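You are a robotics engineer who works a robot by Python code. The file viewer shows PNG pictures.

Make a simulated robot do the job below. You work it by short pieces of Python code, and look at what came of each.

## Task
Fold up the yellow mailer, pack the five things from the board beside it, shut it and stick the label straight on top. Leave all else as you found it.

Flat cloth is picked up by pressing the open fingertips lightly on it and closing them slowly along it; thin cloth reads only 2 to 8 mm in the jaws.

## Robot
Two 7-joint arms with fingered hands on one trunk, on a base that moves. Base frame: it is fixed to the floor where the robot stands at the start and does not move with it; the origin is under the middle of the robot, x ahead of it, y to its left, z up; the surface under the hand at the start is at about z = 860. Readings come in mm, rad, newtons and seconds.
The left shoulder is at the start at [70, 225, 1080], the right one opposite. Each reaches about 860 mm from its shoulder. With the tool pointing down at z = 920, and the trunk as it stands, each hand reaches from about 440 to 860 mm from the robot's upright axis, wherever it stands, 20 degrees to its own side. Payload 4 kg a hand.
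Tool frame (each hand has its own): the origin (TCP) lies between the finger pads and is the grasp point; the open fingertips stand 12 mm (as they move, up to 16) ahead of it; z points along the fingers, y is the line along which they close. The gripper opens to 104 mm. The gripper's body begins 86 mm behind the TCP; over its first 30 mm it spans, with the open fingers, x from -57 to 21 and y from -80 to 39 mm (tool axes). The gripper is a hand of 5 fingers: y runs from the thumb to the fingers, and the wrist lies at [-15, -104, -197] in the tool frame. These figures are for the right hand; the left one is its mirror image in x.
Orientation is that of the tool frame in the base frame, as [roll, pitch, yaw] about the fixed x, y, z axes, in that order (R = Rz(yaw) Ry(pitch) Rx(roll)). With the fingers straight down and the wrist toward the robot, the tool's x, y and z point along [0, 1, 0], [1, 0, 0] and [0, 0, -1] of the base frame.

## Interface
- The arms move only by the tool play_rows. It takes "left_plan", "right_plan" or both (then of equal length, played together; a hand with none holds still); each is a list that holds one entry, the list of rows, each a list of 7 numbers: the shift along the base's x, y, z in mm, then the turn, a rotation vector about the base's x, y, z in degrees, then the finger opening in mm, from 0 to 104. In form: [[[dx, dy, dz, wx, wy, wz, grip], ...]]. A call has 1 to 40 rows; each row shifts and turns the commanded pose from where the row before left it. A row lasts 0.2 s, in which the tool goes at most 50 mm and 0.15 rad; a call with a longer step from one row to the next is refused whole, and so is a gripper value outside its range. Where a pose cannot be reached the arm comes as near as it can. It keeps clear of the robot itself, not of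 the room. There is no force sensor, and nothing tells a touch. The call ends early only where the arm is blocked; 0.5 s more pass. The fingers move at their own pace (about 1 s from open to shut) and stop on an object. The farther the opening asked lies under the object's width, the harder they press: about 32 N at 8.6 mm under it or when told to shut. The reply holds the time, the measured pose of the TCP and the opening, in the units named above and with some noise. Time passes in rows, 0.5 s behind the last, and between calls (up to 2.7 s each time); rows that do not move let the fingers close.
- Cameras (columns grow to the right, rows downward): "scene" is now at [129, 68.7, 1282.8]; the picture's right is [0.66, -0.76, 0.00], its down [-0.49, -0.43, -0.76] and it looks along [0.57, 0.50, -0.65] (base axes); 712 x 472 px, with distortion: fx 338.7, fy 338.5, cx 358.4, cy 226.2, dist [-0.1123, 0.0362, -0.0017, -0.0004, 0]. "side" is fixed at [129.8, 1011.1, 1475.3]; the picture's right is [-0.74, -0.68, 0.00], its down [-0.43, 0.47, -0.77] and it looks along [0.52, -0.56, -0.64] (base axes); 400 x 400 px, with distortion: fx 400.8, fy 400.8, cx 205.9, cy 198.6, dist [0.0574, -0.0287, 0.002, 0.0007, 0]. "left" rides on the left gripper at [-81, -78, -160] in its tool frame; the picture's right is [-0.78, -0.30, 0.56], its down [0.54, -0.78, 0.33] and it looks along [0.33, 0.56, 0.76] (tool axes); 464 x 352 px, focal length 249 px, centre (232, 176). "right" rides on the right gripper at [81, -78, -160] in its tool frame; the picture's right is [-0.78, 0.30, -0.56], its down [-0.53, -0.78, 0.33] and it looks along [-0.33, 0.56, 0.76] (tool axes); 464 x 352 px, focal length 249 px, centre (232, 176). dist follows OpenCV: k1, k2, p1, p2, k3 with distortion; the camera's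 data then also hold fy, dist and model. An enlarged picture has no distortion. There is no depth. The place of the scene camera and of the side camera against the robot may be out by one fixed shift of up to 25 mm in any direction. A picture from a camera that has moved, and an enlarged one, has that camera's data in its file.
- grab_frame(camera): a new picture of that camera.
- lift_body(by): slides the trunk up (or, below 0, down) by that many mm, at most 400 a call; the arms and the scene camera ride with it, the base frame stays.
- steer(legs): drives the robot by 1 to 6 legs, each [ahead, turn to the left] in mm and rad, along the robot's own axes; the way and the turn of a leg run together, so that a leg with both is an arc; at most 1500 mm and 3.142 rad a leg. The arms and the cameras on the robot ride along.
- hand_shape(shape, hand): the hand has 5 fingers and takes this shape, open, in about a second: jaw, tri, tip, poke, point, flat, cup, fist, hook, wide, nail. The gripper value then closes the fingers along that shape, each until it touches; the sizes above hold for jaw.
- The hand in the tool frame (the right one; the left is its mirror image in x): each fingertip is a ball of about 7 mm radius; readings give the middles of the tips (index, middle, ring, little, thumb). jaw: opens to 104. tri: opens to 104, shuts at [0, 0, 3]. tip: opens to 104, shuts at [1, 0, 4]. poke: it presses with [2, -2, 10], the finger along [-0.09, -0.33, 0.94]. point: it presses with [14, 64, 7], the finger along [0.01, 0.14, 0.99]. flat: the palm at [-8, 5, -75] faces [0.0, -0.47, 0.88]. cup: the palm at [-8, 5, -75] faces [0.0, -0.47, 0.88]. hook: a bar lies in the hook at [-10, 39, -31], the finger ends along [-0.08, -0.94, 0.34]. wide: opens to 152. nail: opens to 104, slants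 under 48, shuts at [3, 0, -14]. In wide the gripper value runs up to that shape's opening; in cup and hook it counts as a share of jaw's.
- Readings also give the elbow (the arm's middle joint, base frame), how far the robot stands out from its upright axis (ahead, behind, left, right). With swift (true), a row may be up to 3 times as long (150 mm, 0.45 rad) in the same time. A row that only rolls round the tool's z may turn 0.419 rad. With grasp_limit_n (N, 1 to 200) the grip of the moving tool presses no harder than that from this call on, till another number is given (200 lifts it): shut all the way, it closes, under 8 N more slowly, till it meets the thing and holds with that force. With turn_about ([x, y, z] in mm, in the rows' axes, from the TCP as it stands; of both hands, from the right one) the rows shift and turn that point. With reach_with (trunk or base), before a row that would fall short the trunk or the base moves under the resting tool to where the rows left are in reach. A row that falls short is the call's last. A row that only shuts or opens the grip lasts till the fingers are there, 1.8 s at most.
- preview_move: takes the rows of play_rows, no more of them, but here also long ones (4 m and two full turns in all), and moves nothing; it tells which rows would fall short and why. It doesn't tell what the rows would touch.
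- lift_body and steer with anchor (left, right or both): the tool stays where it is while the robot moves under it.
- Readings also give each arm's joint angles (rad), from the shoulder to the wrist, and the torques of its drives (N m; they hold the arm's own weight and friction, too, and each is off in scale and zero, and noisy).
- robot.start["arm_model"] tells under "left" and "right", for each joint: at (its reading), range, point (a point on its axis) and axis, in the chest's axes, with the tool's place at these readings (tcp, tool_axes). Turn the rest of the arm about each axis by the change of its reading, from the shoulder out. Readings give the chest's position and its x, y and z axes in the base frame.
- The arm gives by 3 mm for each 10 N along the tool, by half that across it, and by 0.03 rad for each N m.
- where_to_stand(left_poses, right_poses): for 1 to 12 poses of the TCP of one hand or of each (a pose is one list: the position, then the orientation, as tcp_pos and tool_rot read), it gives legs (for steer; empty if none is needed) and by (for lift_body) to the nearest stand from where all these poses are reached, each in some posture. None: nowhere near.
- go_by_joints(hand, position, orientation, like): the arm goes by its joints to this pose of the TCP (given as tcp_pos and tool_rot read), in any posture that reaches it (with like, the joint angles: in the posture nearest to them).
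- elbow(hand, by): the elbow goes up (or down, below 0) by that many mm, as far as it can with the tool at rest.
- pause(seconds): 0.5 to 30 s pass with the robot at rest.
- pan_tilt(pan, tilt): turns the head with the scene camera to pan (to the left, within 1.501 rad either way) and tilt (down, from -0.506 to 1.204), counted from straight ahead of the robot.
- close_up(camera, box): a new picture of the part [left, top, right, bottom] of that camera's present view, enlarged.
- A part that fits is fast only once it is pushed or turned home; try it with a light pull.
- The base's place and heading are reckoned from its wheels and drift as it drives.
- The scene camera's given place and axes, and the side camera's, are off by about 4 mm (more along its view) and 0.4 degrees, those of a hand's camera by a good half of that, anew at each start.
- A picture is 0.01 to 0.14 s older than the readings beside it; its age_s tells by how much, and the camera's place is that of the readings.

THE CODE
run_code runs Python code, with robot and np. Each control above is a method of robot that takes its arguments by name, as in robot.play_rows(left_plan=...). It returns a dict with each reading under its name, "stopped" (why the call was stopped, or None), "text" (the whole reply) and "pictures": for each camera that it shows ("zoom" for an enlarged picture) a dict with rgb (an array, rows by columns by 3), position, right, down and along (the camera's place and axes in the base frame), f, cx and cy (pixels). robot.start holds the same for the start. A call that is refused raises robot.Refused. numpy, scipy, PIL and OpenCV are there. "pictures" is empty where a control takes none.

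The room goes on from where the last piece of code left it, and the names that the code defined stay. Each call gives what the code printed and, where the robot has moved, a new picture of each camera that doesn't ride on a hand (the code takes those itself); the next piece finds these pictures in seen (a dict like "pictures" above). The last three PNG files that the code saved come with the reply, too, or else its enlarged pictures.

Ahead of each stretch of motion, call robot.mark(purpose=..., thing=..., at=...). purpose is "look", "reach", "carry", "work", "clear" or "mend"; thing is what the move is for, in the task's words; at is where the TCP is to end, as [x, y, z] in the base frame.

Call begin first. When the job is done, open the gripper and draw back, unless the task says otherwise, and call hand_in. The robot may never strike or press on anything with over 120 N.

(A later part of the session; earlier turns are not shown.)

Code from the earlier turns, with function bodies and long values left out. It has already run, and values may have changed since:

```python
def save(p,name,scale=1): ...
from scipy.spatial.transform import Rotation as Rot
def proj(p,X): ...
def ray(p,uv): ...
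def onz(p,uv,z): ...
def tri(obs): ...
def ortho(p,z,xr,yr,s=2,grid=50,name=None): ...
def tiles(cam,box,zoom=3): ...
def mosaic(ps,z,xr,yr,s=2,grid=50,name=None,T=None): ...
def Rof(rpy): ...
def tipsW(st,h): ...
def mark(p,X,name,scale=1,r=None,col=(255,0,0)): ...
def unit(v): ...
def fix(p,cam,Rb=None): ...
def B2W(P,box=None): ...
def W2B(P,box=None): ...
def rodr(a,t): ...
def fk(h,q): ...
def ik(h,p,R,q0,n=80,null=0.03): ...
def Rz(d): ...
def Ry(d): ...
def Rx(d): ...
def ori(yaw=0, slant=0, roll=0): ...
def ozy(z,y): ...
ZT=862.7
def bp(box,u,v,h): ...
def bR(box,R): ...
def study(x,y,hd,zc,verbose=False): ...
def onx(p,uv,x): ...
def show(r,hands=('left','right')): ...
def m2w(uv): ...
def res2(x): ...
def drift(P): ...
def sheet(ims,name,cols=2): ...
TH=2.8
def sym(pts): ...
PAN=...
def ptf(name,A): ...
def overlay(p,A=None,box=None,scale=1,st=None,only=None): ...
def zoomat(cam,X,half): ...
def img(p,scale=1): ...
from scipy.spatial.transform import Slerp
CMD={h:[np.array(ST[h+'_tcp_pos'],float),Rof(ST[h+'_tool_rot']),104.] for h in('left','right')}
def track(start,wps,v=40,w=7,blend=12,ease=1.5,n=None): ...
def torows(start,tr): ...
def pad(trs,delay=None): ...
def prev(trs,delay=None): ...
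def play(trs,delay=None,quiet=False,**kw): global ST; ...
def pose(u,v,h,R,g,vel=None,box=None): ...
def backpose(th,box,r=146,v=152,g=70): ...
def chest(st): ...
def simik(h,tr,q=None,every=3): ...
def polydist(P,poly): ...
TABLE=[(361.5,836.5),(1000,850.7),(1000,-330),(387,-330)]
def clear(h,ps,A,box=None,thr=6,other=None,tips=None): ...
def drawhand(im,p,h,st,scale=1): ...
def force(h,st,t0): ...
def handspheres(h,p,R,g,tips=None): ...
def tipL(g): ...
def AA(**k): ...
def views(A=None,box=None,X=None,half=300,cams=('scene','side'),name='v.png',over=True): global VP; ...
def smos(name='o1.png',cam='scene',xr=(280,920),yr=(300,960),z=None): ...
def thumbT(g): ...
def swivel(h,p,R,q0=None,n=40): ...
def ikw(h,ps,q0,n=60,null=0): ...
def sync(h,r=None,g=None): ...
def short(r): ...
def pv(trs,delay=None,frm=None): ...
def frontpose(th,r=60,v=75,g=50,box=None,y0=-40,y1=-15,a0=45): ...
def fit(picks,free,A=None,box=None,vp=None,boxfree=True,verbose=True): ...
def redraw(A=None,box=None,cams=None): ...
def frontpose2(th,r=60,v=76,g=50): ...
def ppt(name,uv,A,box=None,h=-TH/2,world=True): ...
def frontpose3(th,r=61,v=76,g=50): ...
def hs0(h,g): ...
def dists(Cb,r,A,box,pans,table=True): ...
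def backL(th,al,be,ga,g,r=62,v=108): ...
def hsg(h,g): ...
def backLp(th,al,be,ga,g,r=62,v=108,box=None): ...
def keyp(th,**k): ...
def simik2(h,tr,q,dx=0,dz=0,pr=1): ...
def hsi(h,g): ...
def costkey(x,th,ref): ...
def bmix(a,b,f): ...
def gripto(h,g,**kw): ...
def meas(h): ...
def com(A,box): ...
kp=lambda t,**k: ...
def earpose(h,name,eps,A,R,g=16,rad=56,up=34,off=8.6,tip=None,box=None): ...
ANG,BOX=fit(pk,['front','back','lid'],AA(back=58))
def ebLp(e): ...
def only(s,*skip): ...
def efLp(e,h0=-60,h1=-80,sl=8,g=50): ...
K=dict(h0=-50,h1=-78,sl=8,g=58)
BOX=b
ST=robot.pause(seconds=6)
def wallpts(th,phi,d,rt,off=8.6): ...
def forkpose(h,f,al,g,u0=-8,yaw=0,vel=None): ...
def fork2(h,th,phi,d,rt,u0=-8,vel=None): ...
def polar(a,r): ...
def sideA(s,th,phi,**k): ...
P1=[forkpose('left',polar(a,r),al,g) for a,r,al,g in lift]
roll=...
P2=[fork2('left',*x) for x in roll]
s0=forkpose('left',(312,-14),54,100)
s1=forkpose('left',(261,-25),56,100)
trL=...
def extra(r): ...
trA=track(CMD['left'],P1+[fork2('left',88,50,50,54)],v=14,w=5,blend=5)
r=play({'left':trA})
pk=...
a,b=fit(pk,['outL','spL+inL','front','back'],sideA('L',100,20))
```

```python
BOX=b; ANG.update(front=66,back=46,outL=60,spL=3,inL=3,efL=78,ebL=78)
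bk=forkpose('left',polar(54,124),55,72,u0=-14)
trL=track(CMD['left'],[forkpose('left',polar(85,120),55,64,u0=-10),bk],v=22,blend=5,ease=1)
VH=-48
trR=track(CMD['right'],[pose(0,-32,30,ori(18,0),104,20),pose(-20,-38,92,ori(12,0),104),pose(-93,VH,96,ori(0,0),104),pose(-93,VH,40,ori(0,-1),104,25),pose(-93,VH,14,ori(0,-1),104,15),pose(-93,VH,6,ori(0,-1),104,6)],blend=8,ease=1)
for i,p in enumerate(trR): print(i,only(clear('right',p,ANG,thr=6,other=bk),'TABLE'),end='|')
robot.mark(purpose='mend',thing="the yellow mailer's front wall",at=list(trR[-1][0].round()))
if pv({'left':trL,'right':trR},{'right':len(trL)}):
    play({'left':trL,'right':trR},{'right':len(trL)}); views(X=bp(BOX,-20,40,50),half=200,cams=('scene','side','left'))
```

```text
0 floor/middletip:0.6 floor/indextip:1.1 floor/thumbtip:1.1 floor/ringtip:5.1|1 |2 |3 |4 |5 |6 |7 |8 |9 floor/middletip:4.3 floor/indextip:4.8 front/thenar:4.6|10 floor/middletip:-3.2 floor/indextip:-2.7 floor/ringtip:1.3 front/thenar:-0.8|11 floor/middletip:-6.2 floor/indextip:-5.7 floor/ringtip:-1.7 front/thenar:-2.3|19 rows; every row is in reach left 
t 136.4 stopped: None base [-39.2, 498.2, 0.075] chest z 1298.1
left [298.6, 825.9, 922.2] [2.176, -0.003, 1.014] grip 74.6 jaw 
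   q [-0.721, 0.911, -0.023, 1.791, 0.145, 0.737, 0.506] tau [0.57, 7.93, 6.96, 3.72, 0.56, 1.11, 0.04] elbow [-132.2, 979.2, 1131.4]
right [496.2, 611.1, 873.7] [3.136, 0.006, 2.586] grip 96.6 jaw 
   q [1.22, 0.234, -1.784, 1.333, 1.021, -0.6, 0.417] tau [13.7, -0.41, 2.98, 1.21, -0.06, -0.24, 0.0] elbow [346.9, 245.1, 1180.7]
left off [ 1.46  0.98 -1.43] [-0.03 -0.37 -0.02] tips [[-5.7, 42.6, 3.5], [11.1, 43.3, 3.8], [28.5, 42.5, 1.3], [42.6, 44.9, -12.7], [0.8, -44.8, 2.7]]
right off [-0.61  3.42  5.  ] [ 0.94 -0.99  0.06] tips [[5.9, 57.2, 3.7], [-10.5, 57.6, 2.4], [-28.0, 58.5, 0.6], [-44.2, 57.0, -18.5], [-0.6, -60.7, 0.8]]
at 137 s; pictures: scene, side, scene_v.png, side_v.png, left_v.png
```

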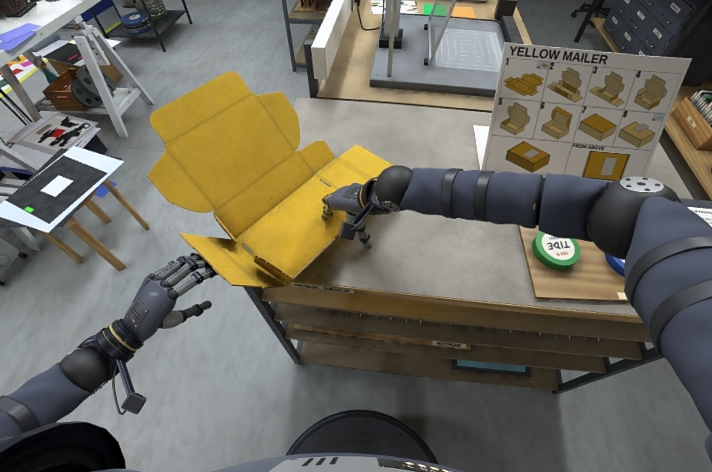

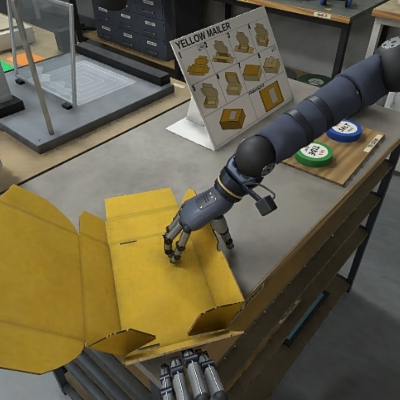

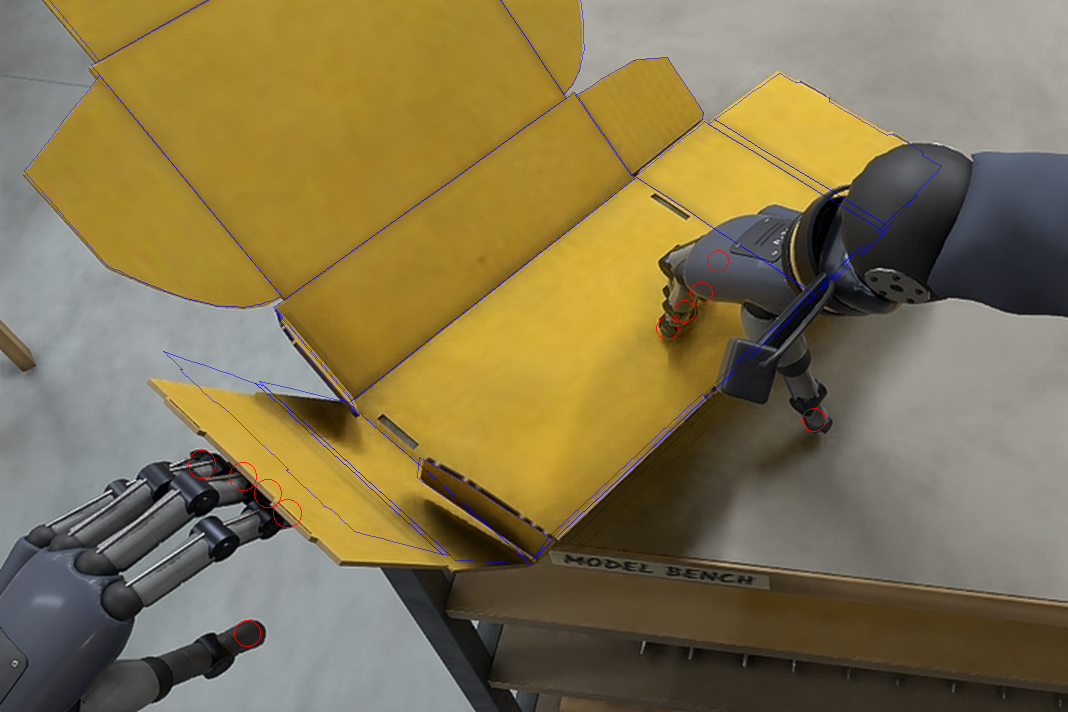

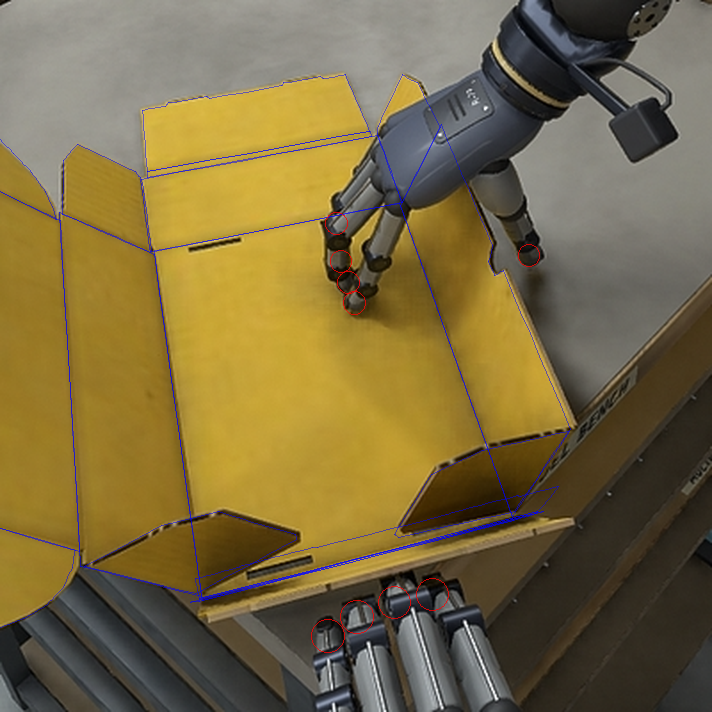

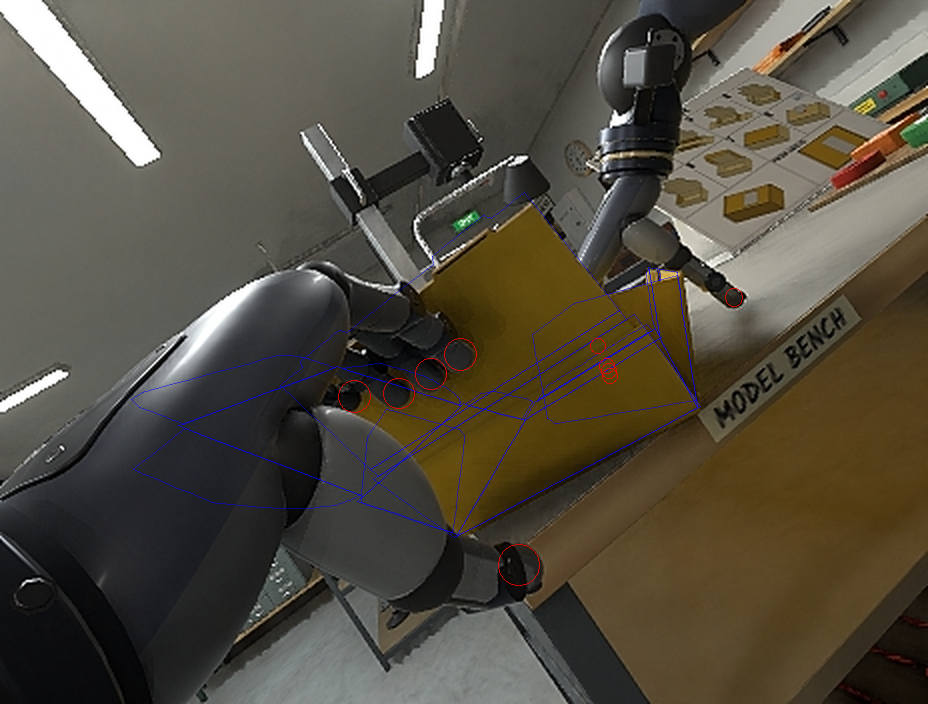

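```python
print(PAN)
views(ANG,BOX,X=bp(BOX,0,60,30),half=260,cams=('scene','side','left'))
```

```text
{'floor': (None, None, None, [(-84.3, 128.5), (84.3, 128.5), (84.3, -128.5), (-84.3, -128.5)]), 'front': ('floor', (-84.3, 0), (0, 1), [(-84.3, 126), (-157.6, 126), (-157.6, 10.5), (-149, 6), (-149, -6), (-157.6, -10.5), (-157.6, -126), (-84.3, -126)]), 'back': ('floor', (84.3, 0), (0, -1), [(84.3, 126), (157.8, 126), (157.8, -126), (84.3, -126)]), 'lid': ('back', (157.8, 0), (0, -1), [(157.8, 118), (322.3, 118), (322.3, -118), (157.8, -118)]), 'tuck': ('lid', (322.3, 0), (0, -1), [(322.3, 113), (368, 113), (383, 107), (390, 91), (390, -91), (383, -107), (368, -113), (322.3, -113)]), 'efL': ('front', (0, 125.4), (1, 0), [(-87.7, 125.4), (-87.7, 201.5), (-91.5, 205.4), (-139.4, 205.4), (-152, 180), (-155.6, 125.4)]), 'ebL': ('back', (0, 125.4), (1, 0), [(87.7, 125.4), (87.7, 201.5), (91.5, 205.4), (139.4, 205.4), (152, 180), (155.6, 125.4)]), 'outL': ('floor', (0, 128.5), (1, 0), [(-85.8, 128.5), (-85.8, 202.5), (85.8, 202.5), (85.8, 128.5)]), 'spL': ('outL', (0, 202.5), (1, 0), [(-81.7, 202.5), (-81.5, 209), (81.5, 209), (81.7, 202.5)]), 'inL': ('spL', (0, 209), (1, 0), [(-81.5, 209), (-78.4, 280), (-61, 280), (-59, 283.2), (-30, 283.2), (-28, 280), (28, 280), (30, 283.2), (59, 283.2), (61, 280), (78.4, 280), (81.5, 209)]), 'flL': ('lid', (0, 118), (1, 0), [(160.5, 118), (163, 128), (168, 139), (178, 151), (191, 161), (210, 172), (229.5, 181.4), (293.3, 181.4), (315.7, 118)]), 'efR': ('front', (0, -125.4), (-1, 0), [(-87.7, -125.4), (-87.7, -201.5), (-91.5, -205.4), (-139.4, -205.4), (-152, -180), (-155.6, -125.4)]), 'ebR': ('back', (0, -125.4), (-1, 0), [(87.7, -125.4), (87.7, -201.5), (91.5, -205.4), (139.4, -205.4), (152, -180), (155.6, -125.4)]), 'outR': ('floor',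 (0, -128.5), (-1, 0), [(-85.8, -128.5), (-85.8, -202.5), (85.8, -202.5), (85.8, -128.5)]), 'spR': ('outR', (0, -202.5), (-1, 0), [(-81.7, -202.5), (-81.5, -209), (81.5, -209), (81.7, -202.5)]), 'inR': ('spR', (0, -209), (-1, 0), [(-81.5, -209), (-78.4, -280), (-61, -280), (-59, -283.2), (-30, -283.2), (-28, -280), (28, -280), (30, -283.2), (59, -283.2), (61, -280), (78.4, -280), (81.5, -209)]), 'flR': ('lid', (0, -118), (-1, 0), [(160.5, -118), (163, -128), (168, -139), (178, -151), (191, -161), (210, -172), (229.5, -181.4), (293.3, -181.4), (315.7, -118)])}
at 137 s; pictures: scene_v.png, side_v.png, left_v.png
```

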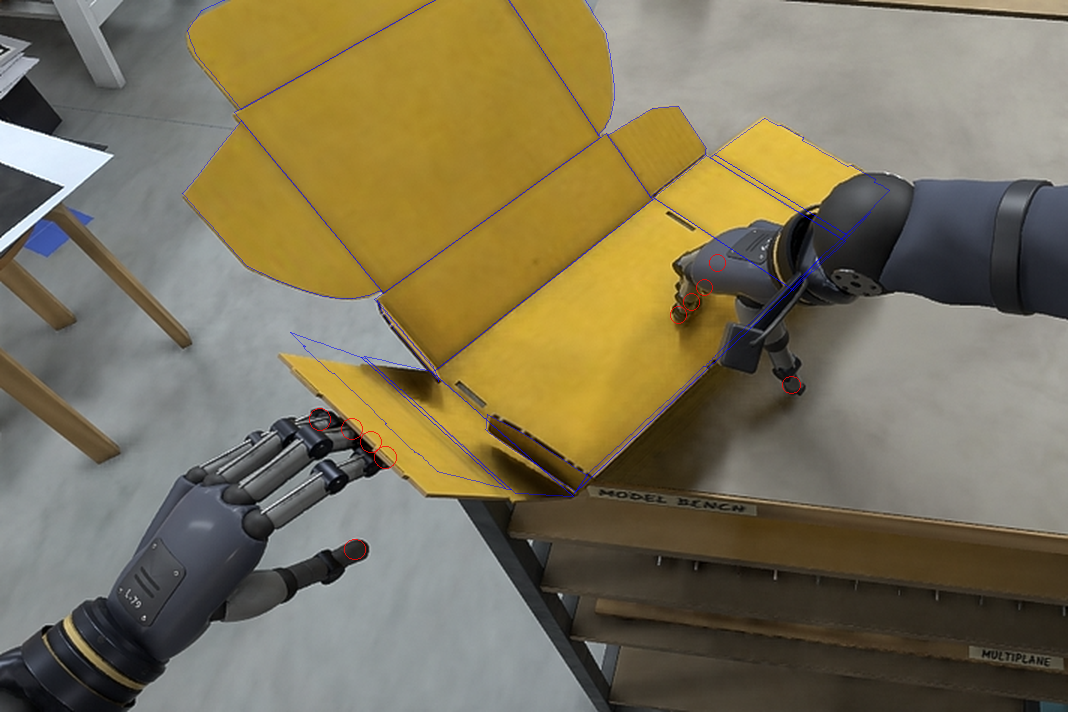

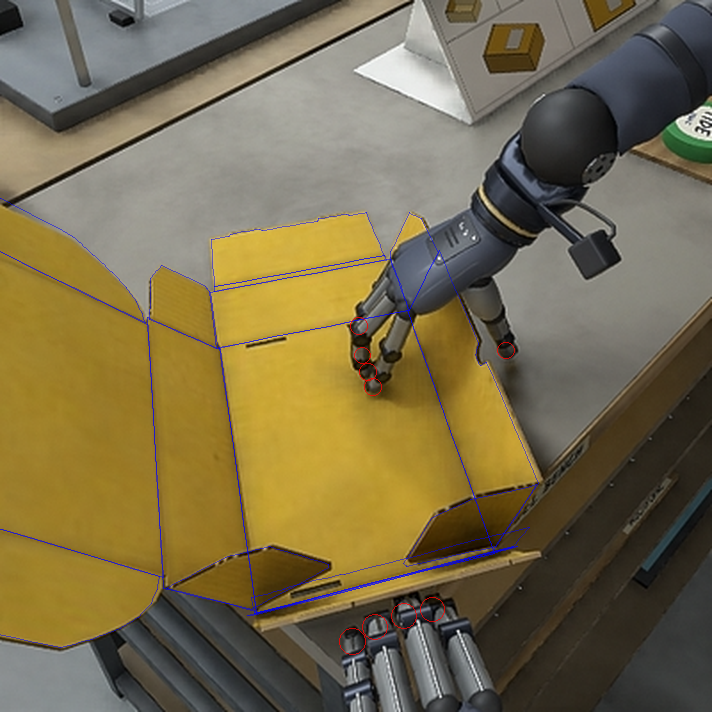

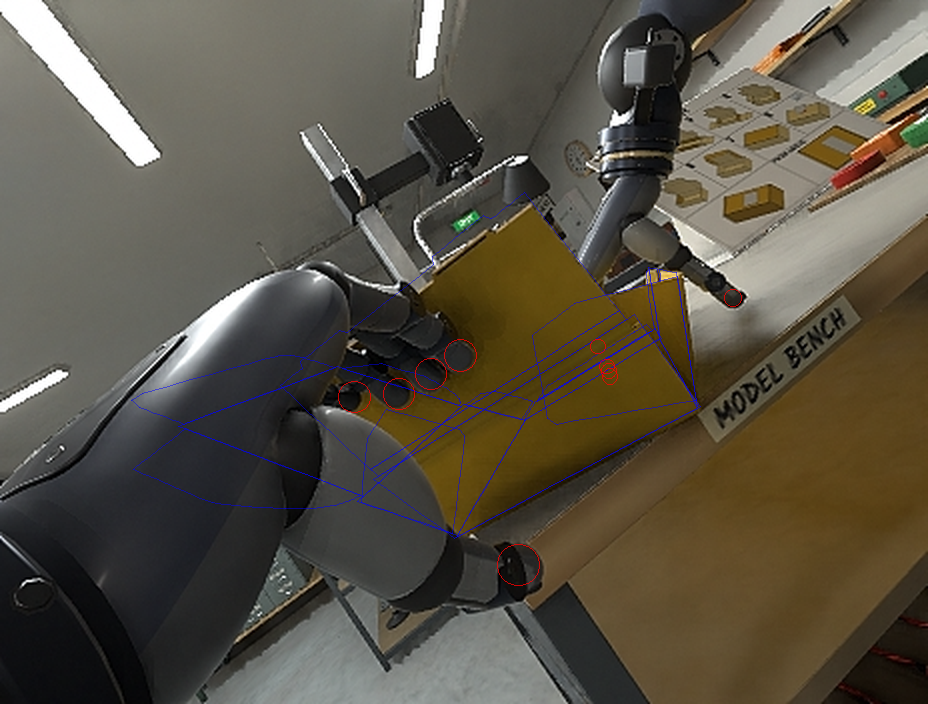

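```python
print(com(ANG,BOX),TABLE)
show(ST); print(ST['left_fingertips'],ST['right_fingertips'])
print([j['range'] for j in robot.start['arm_model']['left']['joints']] if 'joints' in robot.start['arm_model']['left'] else robot.start['arm_model']['left'])
```

```text
(array([545.31, 765.35, 919.52]), np.float64(220288.79999999996)) [(361.5, 836.5), (1000, 850.7), (1000, -330), (387, -330)]
t 136.4 stopped: None base [-39.2, 498.2, 0.075] chest z 1298.1
left [298.6, 825.9, 922.2] [2.176, -0.003, 1.014] grip 74.6 jaw 
   q [-0.721, 0.911, -0.023, 1.791, 0.145, 0.737, 0.506] tau [0.57, 7.93, 6.96, 3.72, 0.56, 1.11, 0.04] elbow [-132.2, 979.2, 1131.4]
right [496.2, 611.1, 873.7] [3.136, 0.006, 2.586] grip 96.6 jaw 
   q [1.22, 0.234, -1.784, 1.333, 1.021, -0.6, 0.417] tau [13.7, -0.41, 2.98, 1.21, -0.06, -0.24, 0.0] elbow [346.9, 245.1, 1180.7]
[[-5.7, 42.6, 3.5], [11.1, 43.3, 3.8], [28.5, 42.5, 1.3], [42.6, 44.9, -12.7], [0.8, -44.8, 2.7]] [[5.9, 57.2, 3.7], [-10.5, 57.6, 2.4], [-28.0, 58.5, 0.6], [-44.2, 57.0, -18.5], [-0.6, -60.7, 0.8]]
{'at': [-0.01972, 1.29975, 0.93148, 1.99125, 1.47253, -1.88059, 0.20857], 'range': [[-1.15192, 2.96706], [-0.40143, 2.56563], [-2.56563, 2.56563], [0.03491, 2.51327], [-2.86234, 2.86234], [-2.00713, 2.00713], [-3.00197, 3.00197]], 'point': [[69.8, 154.7, 0.1], [69.8, 224.7, 0.1], [69.3, 320.1, -26.4], [80.3, 547.0, -72.9], [140.8, 546.8, 8.2], [259.0, 505.2, 177.8], [292.1, 505.2, 133.8]], 'axis': [[0.0, -1.0, -0.0002], [0.9998, 0.0, -0.0195], [0.0052, -0.9635, 0.2675], [0.7912, -0.1596, -0.5904], [-0.5605, 0.1972, -0.8044], [-0.1661, -0.9783, -0.1241], [-0.6019, 0.0008, 0.7986]], 'slides': [False, False, False, False, False, False, False], 'tcp': [363.4, 490.0, -19.5], 'tool_axes': [[0.0008, 1.0, -0.0005], [1.0, -0.0008, 0.0001], [0.0001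, -0.0005, -1.0]]}
at 137 s; pictures: none, as the robot has not moved
```

```python
from scipy.optimize import least_squares
def _hs(h,g):
    s=-1 if h=='left' else 1; N=[];C=[];r=[]
    def cap(n,a,b,r0,r1,m):
        a=np.array(a,float);b=np.array(b,float);t=np.linspace(0,1,m)
        N.extend([n]*m);C.append(a+np.outer(t,b-a));r.append(r0+(r1-r0)*t)
    y=g/2+7; I=lambda *v: np.interp(g,[0,60,104],v)
    T=np.array([[6,y,3.7],[-11,y,4.2],[-28,y+.7,-.3],[-43,I(10,40.5,57),I(-12,-12.7,-19)],[0,-y-1,3.2]])
    for n,m,t,dy,dz in zip(('index','middle','ring','little'),[(7,30,-80),(-11,31,-83),(-28,28,-83),(-44,22,-84)],T,(0,4,0,-6),(0,-1,-3,-10)):
        pip=np.array([m[0],I(35,45,45)+dy,I(-34,-37,-39)+dz]); dip=t+[0,I(13,5,-5.5),I(-13,-17,-19)]
        cap(n,m,pip,9.5,9,7); cap(n,pip,dip,9,8,5); cap(n+'tip',dip,t,7.5,7,4)
    tb=np.array([6,-26,-95.]); tm=np.array([-2,I(-34,-42.6,-41),I(-46,-49,-48)]); ti=T[4]+[0,I(-16,-7.5,7),I(-20,-25,-23)]
    cap('thenar',tb,tm-(tm-tb)*.35,17,16,5); cap('thumb',tm,ti,11.5,9.5,5); cap('thumbtip',ti,T[4],8.5,7.5,5)
    for x in(6,-11,-28,-42): cap('palm',(x,25,-84),(x*.7-5,-50,-128),13,18,8)
    cap('flange',(-15,-62,-142),(-15,-70,-152),37,37,2); cap('wrist',(-15,-104,-197),(-15,-104,-197),46,46,1); cap('cam',(86,-85,-170),(86,-86,-171),23,23,1); cap('cam',(86,-85,-170),(10,-80,-165),8,8,6)
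    return np.array(N),np.vstack(C)*[s,1,1],np.concatenate(r),T*[s,1,1]
def pdist(Cb,r,A,pans,FR=None):
    out={}
    for k in pans:
        R,t=FR[k] if FR else ptf(k,A); Q=(Cb-t)@R
        out[k]=np.hypot(polydist(Q,PAN[k][3]),np.abs(Q[:,2]+TH/2))-TH/2-r
    return out
def toB(ps,box=None):
    box=box or BOX; return W2B(ps[0],box)-[0,0,ZT],Rz(-np.degrees(box['yaw']))@ps[1],ps[2]
def solveL(a,th,phi,d,uf,R0,x0=None,up=58,vt=110,gap=0,wR=25,thr=9,tgap=0):
    A=sideA('L',th,phi,back=a,efL=max(78,min(90,th)),ebL=max(78,min(90,th)),front=88); pans=['back','lid','flL','outL','spL','inL','ebL','efL']; FR={k:ptf(k,A) for k in pans}
    Rb,tb=FR['back']; Ri,ti=FR['inL']
    def res(x):
        R=Rot.from_rotvec(x[3:6]).as_matrix()@R0; N,C,r,T=_hs('left',x[6]); C=C@R.T+x[:3]; T=T@R.T+x[:3]
        qt=(T[4]-tb)@Rb; qf=(T[:4]-ti)@Ri; sd=-qf[:,2]-TH-7; k=-np.log(np.exp(-(sd-sd.min())/.5).sum())*.5+sd.min()
        e=[4*(qt[2]+TH+7.5+tgap),.5*(qt[0]-84.3-up),.7*(qt[1]-vt),4*(k-gap),.4*(qf[0,1]-209-d),.15*(qf[0,0]-uf),.3*max(0,x[6]-100)*5]
        D=pdist(C,r,A,pans,FR); ft=np.char.endswith(N,'tip')&(N!='thumbtip'); tt=N=='thumbtip'
        for p_,v in D.items():
            t_=np.full(len(v),float(thr))
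            if p_ in('inL',): t_[ft]=-1; t_[np.isin(N,('index','middle','ring','little'))]=3
            if p_=='spL': t_[ft]=3
            if p_ in('back','ebL'): t_[tt]=-1; t_[N=='thumb']=3
            if p_ in('outL','lid','flL','spL'): t_[tt]=3; t_[N=='thumb']=4
            e+=list(.8*np.maximum(0,t_-v))
        return np.r_[e,wR*x[3:6]]
    if x0 is None:
        X=ppt('back',(84.3+up,vt),A,h=-TH-7.5,world=False); x0=np.r_[X+R0[:,1]*50,0,0,0,85]
    s=least_squares(res,x0,x_scale=[10,10,10,.1,.1,.1,10],diff_step=None); x=s.x
    R=Rot.from_rotvec(x[3:6]).as_matrix()@R0; T=_hs('left',x[6])[3]@R.T+x[:3]; qf=(T[:4]-ti)@Ri; qt=(T[4]-tb)@Rb
    ps=pose(*x[:3],R,float(min(104,x[6])))
    print((a,th,phi),'cost %.1f'%s.cost,'p',x[:3].round(),'g %.0f'%x[6],'y',R[:,1].round(2),'z',R[:,2].round(2),'| thumb up,v',(qt[0]-84.3).round(),qt[1].round(),'fing u',qf[:,0].round(),'d',(qf[:,1]-209).round(),'gap',(-qf[:,2]-TH-7).round(1))
    print('      ',clear('left',ps,A,thr=7))
    return ps,x,A
R0=ozy((-0.15,-0.93,-0.33),(-0.8,0.0,0.6))
SOL={}
x=None
for st in [(86,90,3,58),(86,90,30,55),(86,90,60,52),(86,90,90,48),(86,90,110,46),(86,90,130,44)]:
    ps,x,A=solveL(*st,15,R0,x); SOL[st[:3]]=(ps,x,A)
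x=SOL[(86,90,3)][1]
for st in [(86,75,3,58),(75,65,3,55),(60,56,3,52),(46,54,3,50)]:
    ps,x,A=solveL(*st,15,R0,x); SOL[st[:3]]=(ps,x,A)
```

```text
(86, 90, 3) cost 49.9 p [ 54. 129.  98.] g 101 y [-0.76  0.19  0.62] z [-0.27 -0.96 -0.04] | thumb up,v 64.0 115.0 fing u [ 6. 16. 26. 42.] d [49. 63. 76. 87.] gap [ 3.1 -0.1  1.7 16.3]
       back/thumbtip:-0.1 back/thumb:5.8 lid/thumbtip:4.2 ebL/thumbtip:1.5 ebL/thumb:6.0 outL/thumbtip:4.6 outL/thumb:6.5 inL/middletip:-0.1 inL/ringtip:2.7 inL/indextip:3.1 flL/thumbtip:6.3 flL/thumb:6.8
(86, 90, 30) cost 28.9 p [ 54. 115.  95.] g 97 y [-0.78 -0.04  0.62] z [-0.07 -0.98 -0.16] | thumb up,v 61.0 115.0 fing u [ 6. 17. 27. 39.] d [47. 60. 72. 76.] gap [ 0.   3.5 11.9 31.4]
       back/thumbtip:-1.5 back/thumb:3.1 lid/thumbtip:5.3 ebL/thumbtip:-0.1 ebL/thumb:3.0 outL/thumbtip:2.3 outL/thumb:2.9 inL/indextip:0.0 inL/middletip:3.5 flL/thumb:4.4 flL/thumbtip:6.3
(86, 90, 60) cost 36.2 p [ 58. 106.  86.] g 82 y [-0.81 -0.2   0.55] z [ 0.07 -0.97 -0.24] | thumb up,v 60.0 113.0 fing u [16. 25. 34. 42.] d [41. 50. 57. 54.] gap [ 0.  10.1 24.  44. ]
       back/thumbtip:-1.3 back/thumb:2.3 lid/thumbtip:6.1 ebL/thumbtip:0.1 ebL/thumb:2.4 outL/thumbtip:2.4 outL/thumb:2.6 inL/indextip:0.0 flL/thumb:5.1
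(86, 90, 90) cost 44.4 p [ 61. 102.  73.] g 69 y [-0.85 -0.27  0.45] z [ 0.13 -0.94 -0.31] | thumb up,v 56.0 110.0 fing u [23. 31. 39. 43.] d [35. 39. 39. 29.] gap [ 0.  14.2 30.2 47.7]
       back/thumbtip:-0.3 back/thumb:2.1 ebL/thumbtip:1.1 ebL/thumb:2.6 outL/thumb:3.4 outL/thumbtip:3.6 inL/indextip:0.0 inL/index:5.6
(86, 90, 110) cost 82.1 p [66. 99. 65.] g 56 y [-0.83 -0.42  0.37] z [ 0.25 -0.87 -0.42] | thumb up,v 52.0 111.0 fing u [35. 44. 51. 53.] d [40. 39. 34. 23.] gap [ 0.4 15.  30.6 46.1]
       back/thumbtip:-0.6 back/thumb:3.2 ebL/thumbtip:0.8 ebL/thumb:3.5 outL/thumbtip:3.2 outL/thumb:3.7 spL/index:6.4 inL/indextip:0.4 inL/index:3.7 flL/palm:5.9
(86, 90, 130) cost 186.9 p [ 77. 103.  59.] g 33 y [-0.76 -0.59  0.27] z [ 0.39 -0.75 -0.54] | thumb up,v 53.0 115.0 fing u [57. 66. 73. 74.] d [37. 33. 24. 10.] gap [ 0.6 14.4 28.2 41.1]
       back/thumbtip:-1.0 back/thumb:4.8 ebL/thumbtip:0.4 ebL/thumb:4.8 outL/thumbtip:2.5 outL/thumb:4.3 spL/index:4.0 inL/indextip:0.6 inL/index:3.5 flL/palm:5.2
(86, 75, 3) cost 143.3 p [ 60. 149.  92.] g 101 y [-0.66  0.49  0.57] z [-0.51 -0.85  0.13] | thumb up,v 61.0 118.0 fing u [17. 26. 37. 57.] d [48. 61. 74. 85.] gap [ 8.6  1.9 -0.2  9.1]
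       back/thumbtip:-0.0 ebL/thumbtip:3.2 inL/ringtip:-0.2 inL/middletip:1.9
(75, 65, 3) cost 248.5 p [ 73. 161.  79.] g 102 y [-0.63  0.63  0.45] z [-0.6  -0.77  0.23] | thumb up,v 59.0 121.0 fing u [32. 40. 50. 70.] d [40. 53. 66. 77.] gap [11.2  3.3 -0.3  6.7]
       back/thumbtip:-0.0 ebL/thumbtip:2.0 inL/ringtip:-0.3 inL/middletip:3.3
(60, 56, 3) cost 360.0 p [ 87. 169.  63.] g 102 y [-0.6   0.71  0.36] z [-0.66 -0.7   0.28] | thumb up,v 56.0 124.0 fing u [46. 54. 64. 85.] d [30. 43. 56. 67.] gap [13.9  4.8 -0.4  4.5]
       back/thumbtip:-0.0 ebL/thumbtip:1.4 inL/ringtip:-0.4 inL/middletip:4.8 inL/littletip:6.0
(46, 54, 3) cost 384.8 p [ 96. 169.  54.] g 103 y [-0.59  0.71  0.38] z [-0.65 -0.7   0.29] | thumb up,v 56.0 125.0 fing u [57. 64. 75. 95.] d [25. 36. 49. 61.] gap [14.8  5.2 -0.4  4.2]
       back/thumbtip:-0.0 ebL/thumbtip:1.3 inL/ringtip:-0.4 inL/middletip:5.2
at 137 s; pictures: none, as the robot has not moved
```

```python
def smin(v,k=.5): m=v.min(); return m-k*np.log(np.exp(-(v-m)/k).sum())
FING=('index','middle','ring','little')
def solve2(a,th,phi,d,uf,R0,x0,g0,thumb='lid',wR=40,thr=9,wu=.15,wd=.4,vt=None,xp=None,wp=0,fgap=0,pr=True):
    A=sideA('L',th,phi,back=a,efL=max(78,min(90,th)),ebL=max(78,min(90,th)),front=88); pans=['back','lid','flL','outL','spL','inL','ebL','efL']; FR={k:ptf(k,A) for k in pans}
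    Rb,tb=FR['lid']; Ri,ti=FR['inL']
    def res(x):
        R=Rot.from_rotvec(x[3:6]).as_matrix()@R0; N,C,r,T=_hs('left',x[6]); C=C@R.T+x[:3]; T=T@R.T+x[:3]
        qf=(T[:4]-ti)@Ri; sd=-qf[:,2]-TH-7; qt=(T[4]-tb)@Rb
        D=pdist(C,r,A,pans,FR); ft=np.char.endswith(N,'tip')&(N!='thumbtip'); tt=np.isin(N,('thumbtip','thumb'))
        e=[4*(smin(sd)-fgap),wd*(qf[0,1]-209-d),wu*(qf[0,0]-uf),1.5*max(0,x[6]-100),.08*(x[6]-g0),1.0*max(0,qf[0,0]-62)]
        if thumb=='lid': e+=[3*(qt[2]+TH+7.5), 3*max(0,np.minimum(np.minimum(D['lid'],D['flL']),D['back'])[N=='thumbtip'][-1])]
        if thumb=='under': e+=[.6*max(0,qt[2]+TH+7.5+7)]
        if vt is not None: e+=[.3*(qt[1]-vt)]
        for p_,v in D.items():
            t_=np.full(len(v),float(thr))
            if p_=='inL': t_[ft]=-1; t_[np.isin(N,FING)]=2
            if p_=='spL': t_[ft]=2; t_[np.isin(N,FING)]=2
            if p_ in('back','lid','flL'): t_[tt]=(-1 if thumb=='lid' else 6)
            if p_ in('outL','spL','ebL'): t_[tt]=5
            e+=list(.8*np.maximum(0,t_-v))
        if xp is not None: e+=list(wp*(x[:3]-xp[:3]))
        return np.r_[e,wR*x[3:6]]
    s=least_squares(res,x0,x_scale=[10,10,10,.1,.1,.1,10]); x=s.x
    R=Rot.from_rotvec(x[3:6]).as_matrix()@R0; T=_hs('left',x[6])[3]@R.T+x[:3]; qf=(T[:4]-ti)@Ri; qt=(T[4]-tb)@Rb
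    ps=pose(*x[:3],R,float(min(104,x[6])))
    if pr:
        print((a,th,phi),'cost %.1f'%s.cost,'p',x[:3].round(),'g %.0f'%x[6],'y',R[:,1].round(2),'z',R[:,2].round(2),'| thumb up,v',(qt[0]-84.3).round(),qt[1].round(),'fing u',qf[:,0].round(),'d',(qf[:,1]-209).round(),'gap',(-qf[:,2]-TH-7).round(1))
        print('      ',clear('left',ps,A,thr=7))
    return ps,x,A
R0=ozy((-0.05,-0.97,-0.22),(-0.97,0.0,0.22))
S2={}
x=np.r_[50,140,105,0,0,0,85]
for st in [(86,90,3,40),(86,90,30,40),(86,90,60,38),(86,90,85,35),(86,90,100,35)]:
    ps,x,A=solve2(*st,5,R0,x,85); S2[st[:3]]=(ps,x,A)
x=S2[(86,90,3)][1]
for st,uf,th_ in [((86,84,3,40),10,'lid'),((74,82,3,40),20,'lid'),((60,82,3,38),35,'lid'),((46,82,3,35),55,'lid'),((46,68,3,35),55,'under'),((46,54,3,40),50,'under')]:
    ps,x,A=solve2(*st,uf,R0,x,95,thumb=th_); S2[st[:3]]=(ps,x,A)
```

```text
(86, 90, 3) cost 0.1 p [ 53. 140. 116.] g 79 y [-0.97  0.    0.22] z [-0.05 -0.97 -0.22] | thumb up,v 106.0 137.0 fing u [ 6. 10. 13. 17.] d [40. 56. 73. 90.] gap [ 3.5  0.   1.5 13.7]
       inL/middletip:0.0 inL/ringtip:1.8 inL/indextip:3.5 flL/thumb:-1.2 flL/thumbtip:0.0
(86, 90, 30) cost 16.1 p [ 56. 124. 104.] g 73 y [-0.96 -0.04  0.27] z [-0.01 -0.98 -0.19] | thumb up,v 93.0 122.0 fing u [13. 18. 22. 25.] d [30. 46. 60. 69.] gap [ 0.1  4.9 14.6 32.9]
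       lid/thumbtip:1.2 inL/indextip:0.1 inL/middletip:4.9 flL/thumb:-1.8 flL/thumbtip:0.0
(86, 90, 60) cost 29.0 p [ 55. 114.  91.] g 75 y [-0.96 -0.06  0.29] z [ 0.01 -0.99 -0.17] | thumb up,v 79.0 113.0 fing u [11. 16. 20. 24.] d [24. 35. 42. 40.] gap [-0.  12.2 27.7 48.2]
       back/thumbtip:2.0 lid/thumbtip:0.1 ebL/thumbtip:6.0 inL/indextip:-0.0 flL/thumb:-1.6 flL/thumbtip:0.4
(86, 90, 85) cost 26.9 p [ 58. 107.  83.] g 67 y [-0.96 -0.04  0.27] z [-0.   -0.99 -0.17] | thumb up,v 73.0 105.0 fing u [17. 22. 26. 28.] d [23. 27. 27. 18.] gap [-0.1 15.6 32.8 50.6]
       back/thumbtip:0.1 back/thumb:3.7 lid/thumbtip:0.1 ebL/thumbtip:5.0 ebL/thumb:5.4 spL/index:5.7 spL/indextip:7.0 inL/indextip:-0.1 inL/index:4.2 flL/thumb:1.5 flL/thumbtip:2.3 flL/thenar:6.4
(86, 90, 100) cost 34.0 p [ 60. 105.  77.] g 63 y [-0.96 -0.09  0.28] z [ 0.02 -0.98 -0.22] | thumb up,v 67.0 105.0 fing u [22. 27. 31. 33.] d [23. 25. 21.  9.] gap [ 0.2 16.5 33.2 48.8]
       back/thumbtip:0.2 back/thumb:4.1 lid/thumbtip:2.2 ebL/thumbtip:5.0 ebL/thumb:5.3 spL/index:1.9 spL/indextip:4.8 inL/indextip:0.2 inL/index:1.2 flL/thumb:3.8 flL/thumbtip:4.7
(86, 84, 3) cost 1.0 p [ 53. 155. 114.] g 80 y [-0.98  0.    0.22] z [-0.05 -0.97 -0.22] | thumb up,v 104.0 152.0 fing u [ 6.  9. 12. 16.] d [40. 56. 73. 91.] gap [ 5.7  0.6  0.2 10.7]
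       inL/ringtip:0.5 inL/middletip:0.6 inL/indextip:5.7 flL/thumbtip:0.0 flL/thumb:5.2
(74, 82, 3) cost 0.2 p [ 70. 160. 112.] g 89 y [-0.98  0.    0.22] z [-0.05 -0.97 -0.22] | thumb up,v 107.0 157.0 fing u [18. 22. 25. 30.] d [40. 56. 73. 92.] gap [ 6.8  1.   0.1 11.2]
       inL/ringtip:0.3 inL/middletip:1.0 inL/indextip:6.8 flL/thumbtip:-0.7 flL/thumb:5.4
(60, 82, 3) cost 1.3 p [ 93. 161. 107.] g 96 y [-0.97 -0.02  0.24] z [-0.04 -0.97 -0.23] | thumb up,v 113.0 159.0 fing u [38. 42. 45. 51.] d [37. 52. 69. 88.] gap [ 6.9  1.1  0.1 12.1]
       inL/ringtip:0.1 inL/middletip:1.1 inL/indextip:6.9 flL/thumbtip:-1.8 flL/thumb:3.5
(46, 82, 3) cost 9.9 p [118. 163.  98.] g 100 y [-0.96 -0.05  0.27] z [-0.01 -0.97 -0.24] | thumb up,v 121.0 163.0 fing u [61. 66. 70. 77.] d [30. 46. 63. 82.] gap [ 7.   1.2  0.1 12.8]
       inL/ringtip:0.1 inL/middletip:1.2 inL/indextip:7.0 flL/thumbtip:-3.2 flL/thumb:3.4
(46, 68, 3) cost 1.7 p [119. 193.  90.] g 100 y [-0.97 -0.    0.24] z [-0.05 -0.97 -0.22] | thumb up,v 118.0 190.0 fing u [62. 66. 70. 76.] d [33. 47. 63. 84.] gap [14.5  5.2  0.   7.7]
       inL/ringtip:0.0 inL/middletip:5.2
(46, 54, 3) cost 0.1 p [109. 225.  75.] g 100 y [-0.97  0.    0.22] z [-0.05 -0.97 -0.22] | thumb up,v 100.0 221.0 fing u [51. 55. 58. 65.] d [40. 51. 66. 88.] gap [21.4  9.   0.   2.3]
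       inL/ringtip:0.0
at 137 s; pictures: none, as the robot has not moved
```

```python
SW={}
pA=S2[(86,90,100)]; RA=toB(pA[0])[1]
pF=fork2('left',90,112,46,46,u0=8); pFb,RF,gF=toB(pF); print('fork',pFb.round(),RF[:,1].round(2),RF[:,2].round(2),gF)
Ry1=Rz(32)@RA
sl=Slerp([0,1],Rot.from_matrix([Ry1,RF]))
x=pA[1].copy(); x[3:6]=0
for k,(R_,phi,d,uf,g0) in enumerate([(Rz(16)@RA,101,25,16,76),(Ry1,102,27,12,76),(sl(.25).as_matrix(),104,32,9,70),(sl(.5).as_matrix(),106,38,6,64),(sl(.75).as_matrix(),109,43,4,56)]):
    ps,x,A=solve2(86,90,phi,d,uf,R_,x,g0,thumb='free',wR=80); SW[k]=(ps,x,A); x=x.copy(); x[3:6]=0
    T=_hs('left',ps[2])[3]@toB(ps)[1].T+toB(ps)[0]; print('    thumb',T[4].round(),'index',T[0].round())
seq=[S2[k][0] for k in [(46,54,3),(46,68,3),(46,82,3),(60,82,3),(74,82,3),(86,84,3),(86,90,3),(86,90,30),(86,90,60),(86,90,85),(86,90,100)]]+[SW[k][0] for k in range(5)]+[pF]+[fork2('left',*r_,u0=4) for r_ in roll[4:]]
tr=track(CMD['left'],seq,v=25,w=7,blend=3)
print(len(tr)); simik2('left',tr,np.array(ST['left_joint angles']),pr=4)
pv({'left':tr})
```

```text
fork [  8. 108.  60.] [ 0.   -0.94  0.35] [ 0.   -0.35 -0.94] 49.46878460926288
(86, 90, 101) cost 7.7 p [ 68. 114.  76.] g 62 y [-0.89 -0.35  0.28] z [ 0.29 -0.93 -0.24] | thumb up,v 67.0 124.0 fing u [33. 39. 42. 42.] d [24. 24. 19.  7.] gap [ 0.2 16.2 32.6 48.3]
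       back/thumbtip:5.6 ebL/thumbtip:6.8 spL/index:2.3 inL/indextip:0.2 inL/index:1.7
    thumb [103. 124.  65.] index [33. 98. 81.]
(86, 90, 102) cost 3.4 p [ 40. 122.  76.] g 60 y [-0.76 -0.59  0.28] z [ 0.54 -0.81 -0.23] | thumb up,v 66.0 142.0 fing u [12. 18. 21. 18.] d [25. 22. 16.  5.] gap [ 0.1 15.7 31.8 47.5]
       outL/thumbtip:4.4 spL/index:3.1 inL/indextip:0.1 inL/index:2.1
    thumb [ 71. 142.  65.] index [12. 98. 80.]
(86, 90, 104) cost 0.0 p [ 36. 121.  67.] g 70 y [-0.61 -0.69  0.4 ] z [ 0.51 -0.72 -0.47] | thumb up,v 49.0 149.0 fing u [ 9. 20. 27. 28.] d [32. 31. 25. 14.] gap [ 0.  13.2 28.2 44.7]
       inL/indextip:0.0 inL/index:5.4
    thumb [ 64. 149.  48.] index [ 9. 90. 77.]
(86, 90, 106) cost 0.0 p [ 25. 117.  62.] g 64 y [-0.41 -0.79  0.45] z [ 0.4  -0.6  -0.69] | thumb up,v 43.0 147.0 fing u [ 6. 20. 32. 38.] d [38. 37. 33. 24.] gap [ 0.   9.5 21.9 38.4]
       inL/indextip:0.0
    thumb [ 43. 147.  42.] index [ 6. 84. 74.]
(86, 90, 109) cost 0.0 p [ 16. 112.  60.] g 56 y [-0.2  -0.88  0.43] z [ 0.22 -0.47 -0.85] | thumb up,v 42.0 142.0 fing u [ 4. 20. 35. 46.] d [43. 43. 40. 32.] gap [-0.   4.8 13.3 27.8]
       outL/thumbtip:5.0 inL/indextip:-0.0 inL/middletip:4.8
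    thumb [ 24. 142.  41.] index [ 4. 80. 70.]
41
   0 [-0.71  0.93 -0.03  1.78  0.15  0.75  0.48] 0.0 0.44 elbow [-127.  983. 1136.]
   4 [-0.43  1.1  -0.29  1.54  0.15  1.06  0.18] 0.0 0.72 elbow [ -63. 1016. 1151.]
   8 [-0.06  1.15 -0.57  1.28 -0.    1.33 -0.06] 0.0 0.68 elbow [  -7. 1025. 1153.]
   12 [ 0.3   1.12 -0.79  1.03 -0.2   1.53 -0.27] 0.0 0.48 elbow [  45. 1022. 1152.]
   16 [ 0.37  1.17 -0.88  1.28 -0.15  1.29 -0.23] 0.0 0.71 elbow [  47. 1030. 1170.]
   20 [ 0.39  1.01 -0.89  1.24 -0.15  1.18 -0.24] 0.0 0.83 elbow [  69. 1005. 1130.]
   24 [-0.05  1.09 -0.61  1.68  0.28  0.6  -0.64] 0.0 0.84 elbow [  -7. 1015. 1134.]
   28 [-0.19  1.06 -0.48  1.88  0.7   0.24 -0.77] 0.0 0.63 elbow [ -29. 1010. 1130.]
   32 [-0.18  0.99 -0.35  1.98  0.9  -0.17 -0.55] 0.0 0.53 elbow [ -28.  999. 1112.]
   36 [-0.    1.   -0.4   1.97  1.04 -0.48 -0.18] 0.0 0.55 elbow [   3. 1003. 1114.]
   40 [ 0.23  0.98 -0.59  1.93  0.93 -0.85 -0.01] 0.0 0.58 elbow [  47.  999. 1114.]
41 rows; every row is in reach left
at 137 s; pictures: scene, side
```

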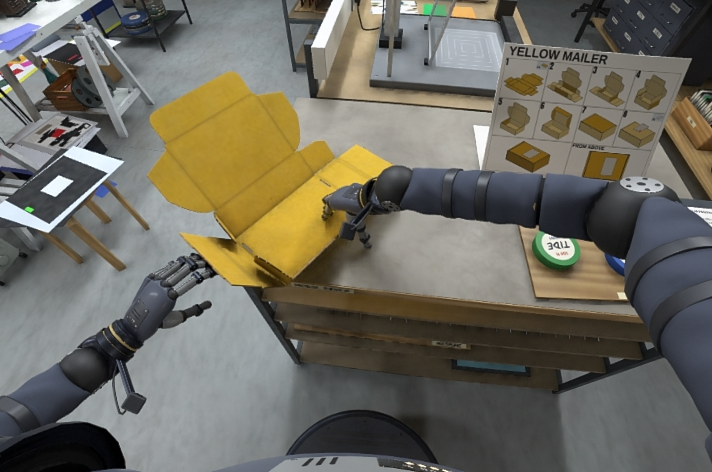

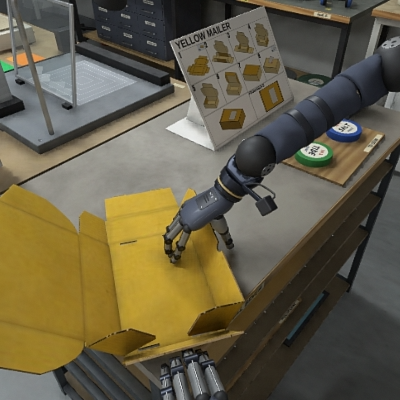

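```python
p=fix(seen['scene'],'scene')
for z in(700,800,900): print(z,onz(p,(115,160),z).round(),onz(p,(25,235),z).round())
A0=AA(outL=54)
trL=track(CMD['left'],[S2[(46,54,3)][0]],v=22,w=7,blend=0)
for ps in trL[::2]: print(toB(ps)[0].round(),clear('left',ps,A0,thr=2))
trR=track(CMD['right'],[pose(-70,-48,3,ori(0,-1),58)],v=3,blend=0,n=len(trL))
print(clear('right',trR[-1],AA(front=86),thr=3))
```

```text
700 [ 786. 1490.  700.] [ 449. 1592.  700.]
800 [ 696. 1365.  800.] [ 402. 1453.  800.]
900 [ 606. 1239.  900.] [ 355. 1315.  900.]
[-11. 236.  61.] 
[  8. 234.  63.] inL/ringtip:-2.1 inL/middletip:-0.4 inL/littletip:1.5
[ 28. 232.  66.] inL/ringtip:-6.8 inL/middletip:-2.8 inL/littletip:-2.3
[ 47. 230.  68.] inL/ringtip:-7.0 inL/middletip:-2.7
[ 67. 229.  70.] inL/ringtip:-7.0 inL/middletip:-0.3
[ 86. 227.  72.] inL/ringtip:-3.8
[105. 225.  74.] 
floor/indextip:-7.0 floor/middletip:-7.0 floor/ringtip:-4.3 front/thenar:-3.4 TABLE/middletip:-6.1 TABLE/indextip:-5.6 TABLE/thumbtip:-4.4 TABLE/ringtip:-1.6
at 137 s; pictures: none, as the robot has not moved
```

```python
robot.mark(purpose='work',thing='yellow mailer: front wall upright, left hand to the left side wall and lid',at=[float(v) for v in trL[-1][0]])
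r=play({'left':trL,'right':trR})
A0=AA(outL=54,front=86)
views(A0,BOX,X=bp(BOX,0,60,30),half=260,cams=('scene','side','left'))
```

```text
t 140.5 stopped: None base [-39.2, 498.2, 0.075] chest z 1297.6
left [374.5, 923.4, 939.4] [2.363, -1.257, 0.189] grip 96.8 jaw 
   q [0.099, 0.956, -0.274, 1.023, -0.552, 1.614, -0.106] tau [6.7, 14.52, 7.51, 2.72, 1.35, 0.47, 0.18] elbow [26.8, 999.8, 1107.3]
right [509.2, 631.3, 875.0] [3.137, 0.002, 2.583] grip 54.4 jaw 
   q [1.218, 0.162, -1.772, 1.223, 1.094, -0.592, 0.346] tau [11.96, -0.49, 0.8, 1.16, -0.1, -0.61, -0.07] elbow [350.7, 268.5, 1179.9]
left off [2.69 0.61 1.85] [ 0.25 -0.27 -0.44] tips [[-5.6, 57.5, 3.0], [10.8, 56.9, 4.0], [27.5, 57.5, 0.2], [42.8, 55.9, -17.9], [0.3, -57.2, 1.5]]
right off [0.25 4.09 9.3 ] [ 1.01 -0.77 -0.12] tips [[6.6, 32.5, 4.1], [-11.0, 34.6, 4.3], [-28.6, 36.4, -0.6], [-43.5, 37.8, -12.0], [0.5, -36.0, 3.8]]
at 141 s; pictures: scene, side, scene_v.png, side_v.png, left_v.png
```

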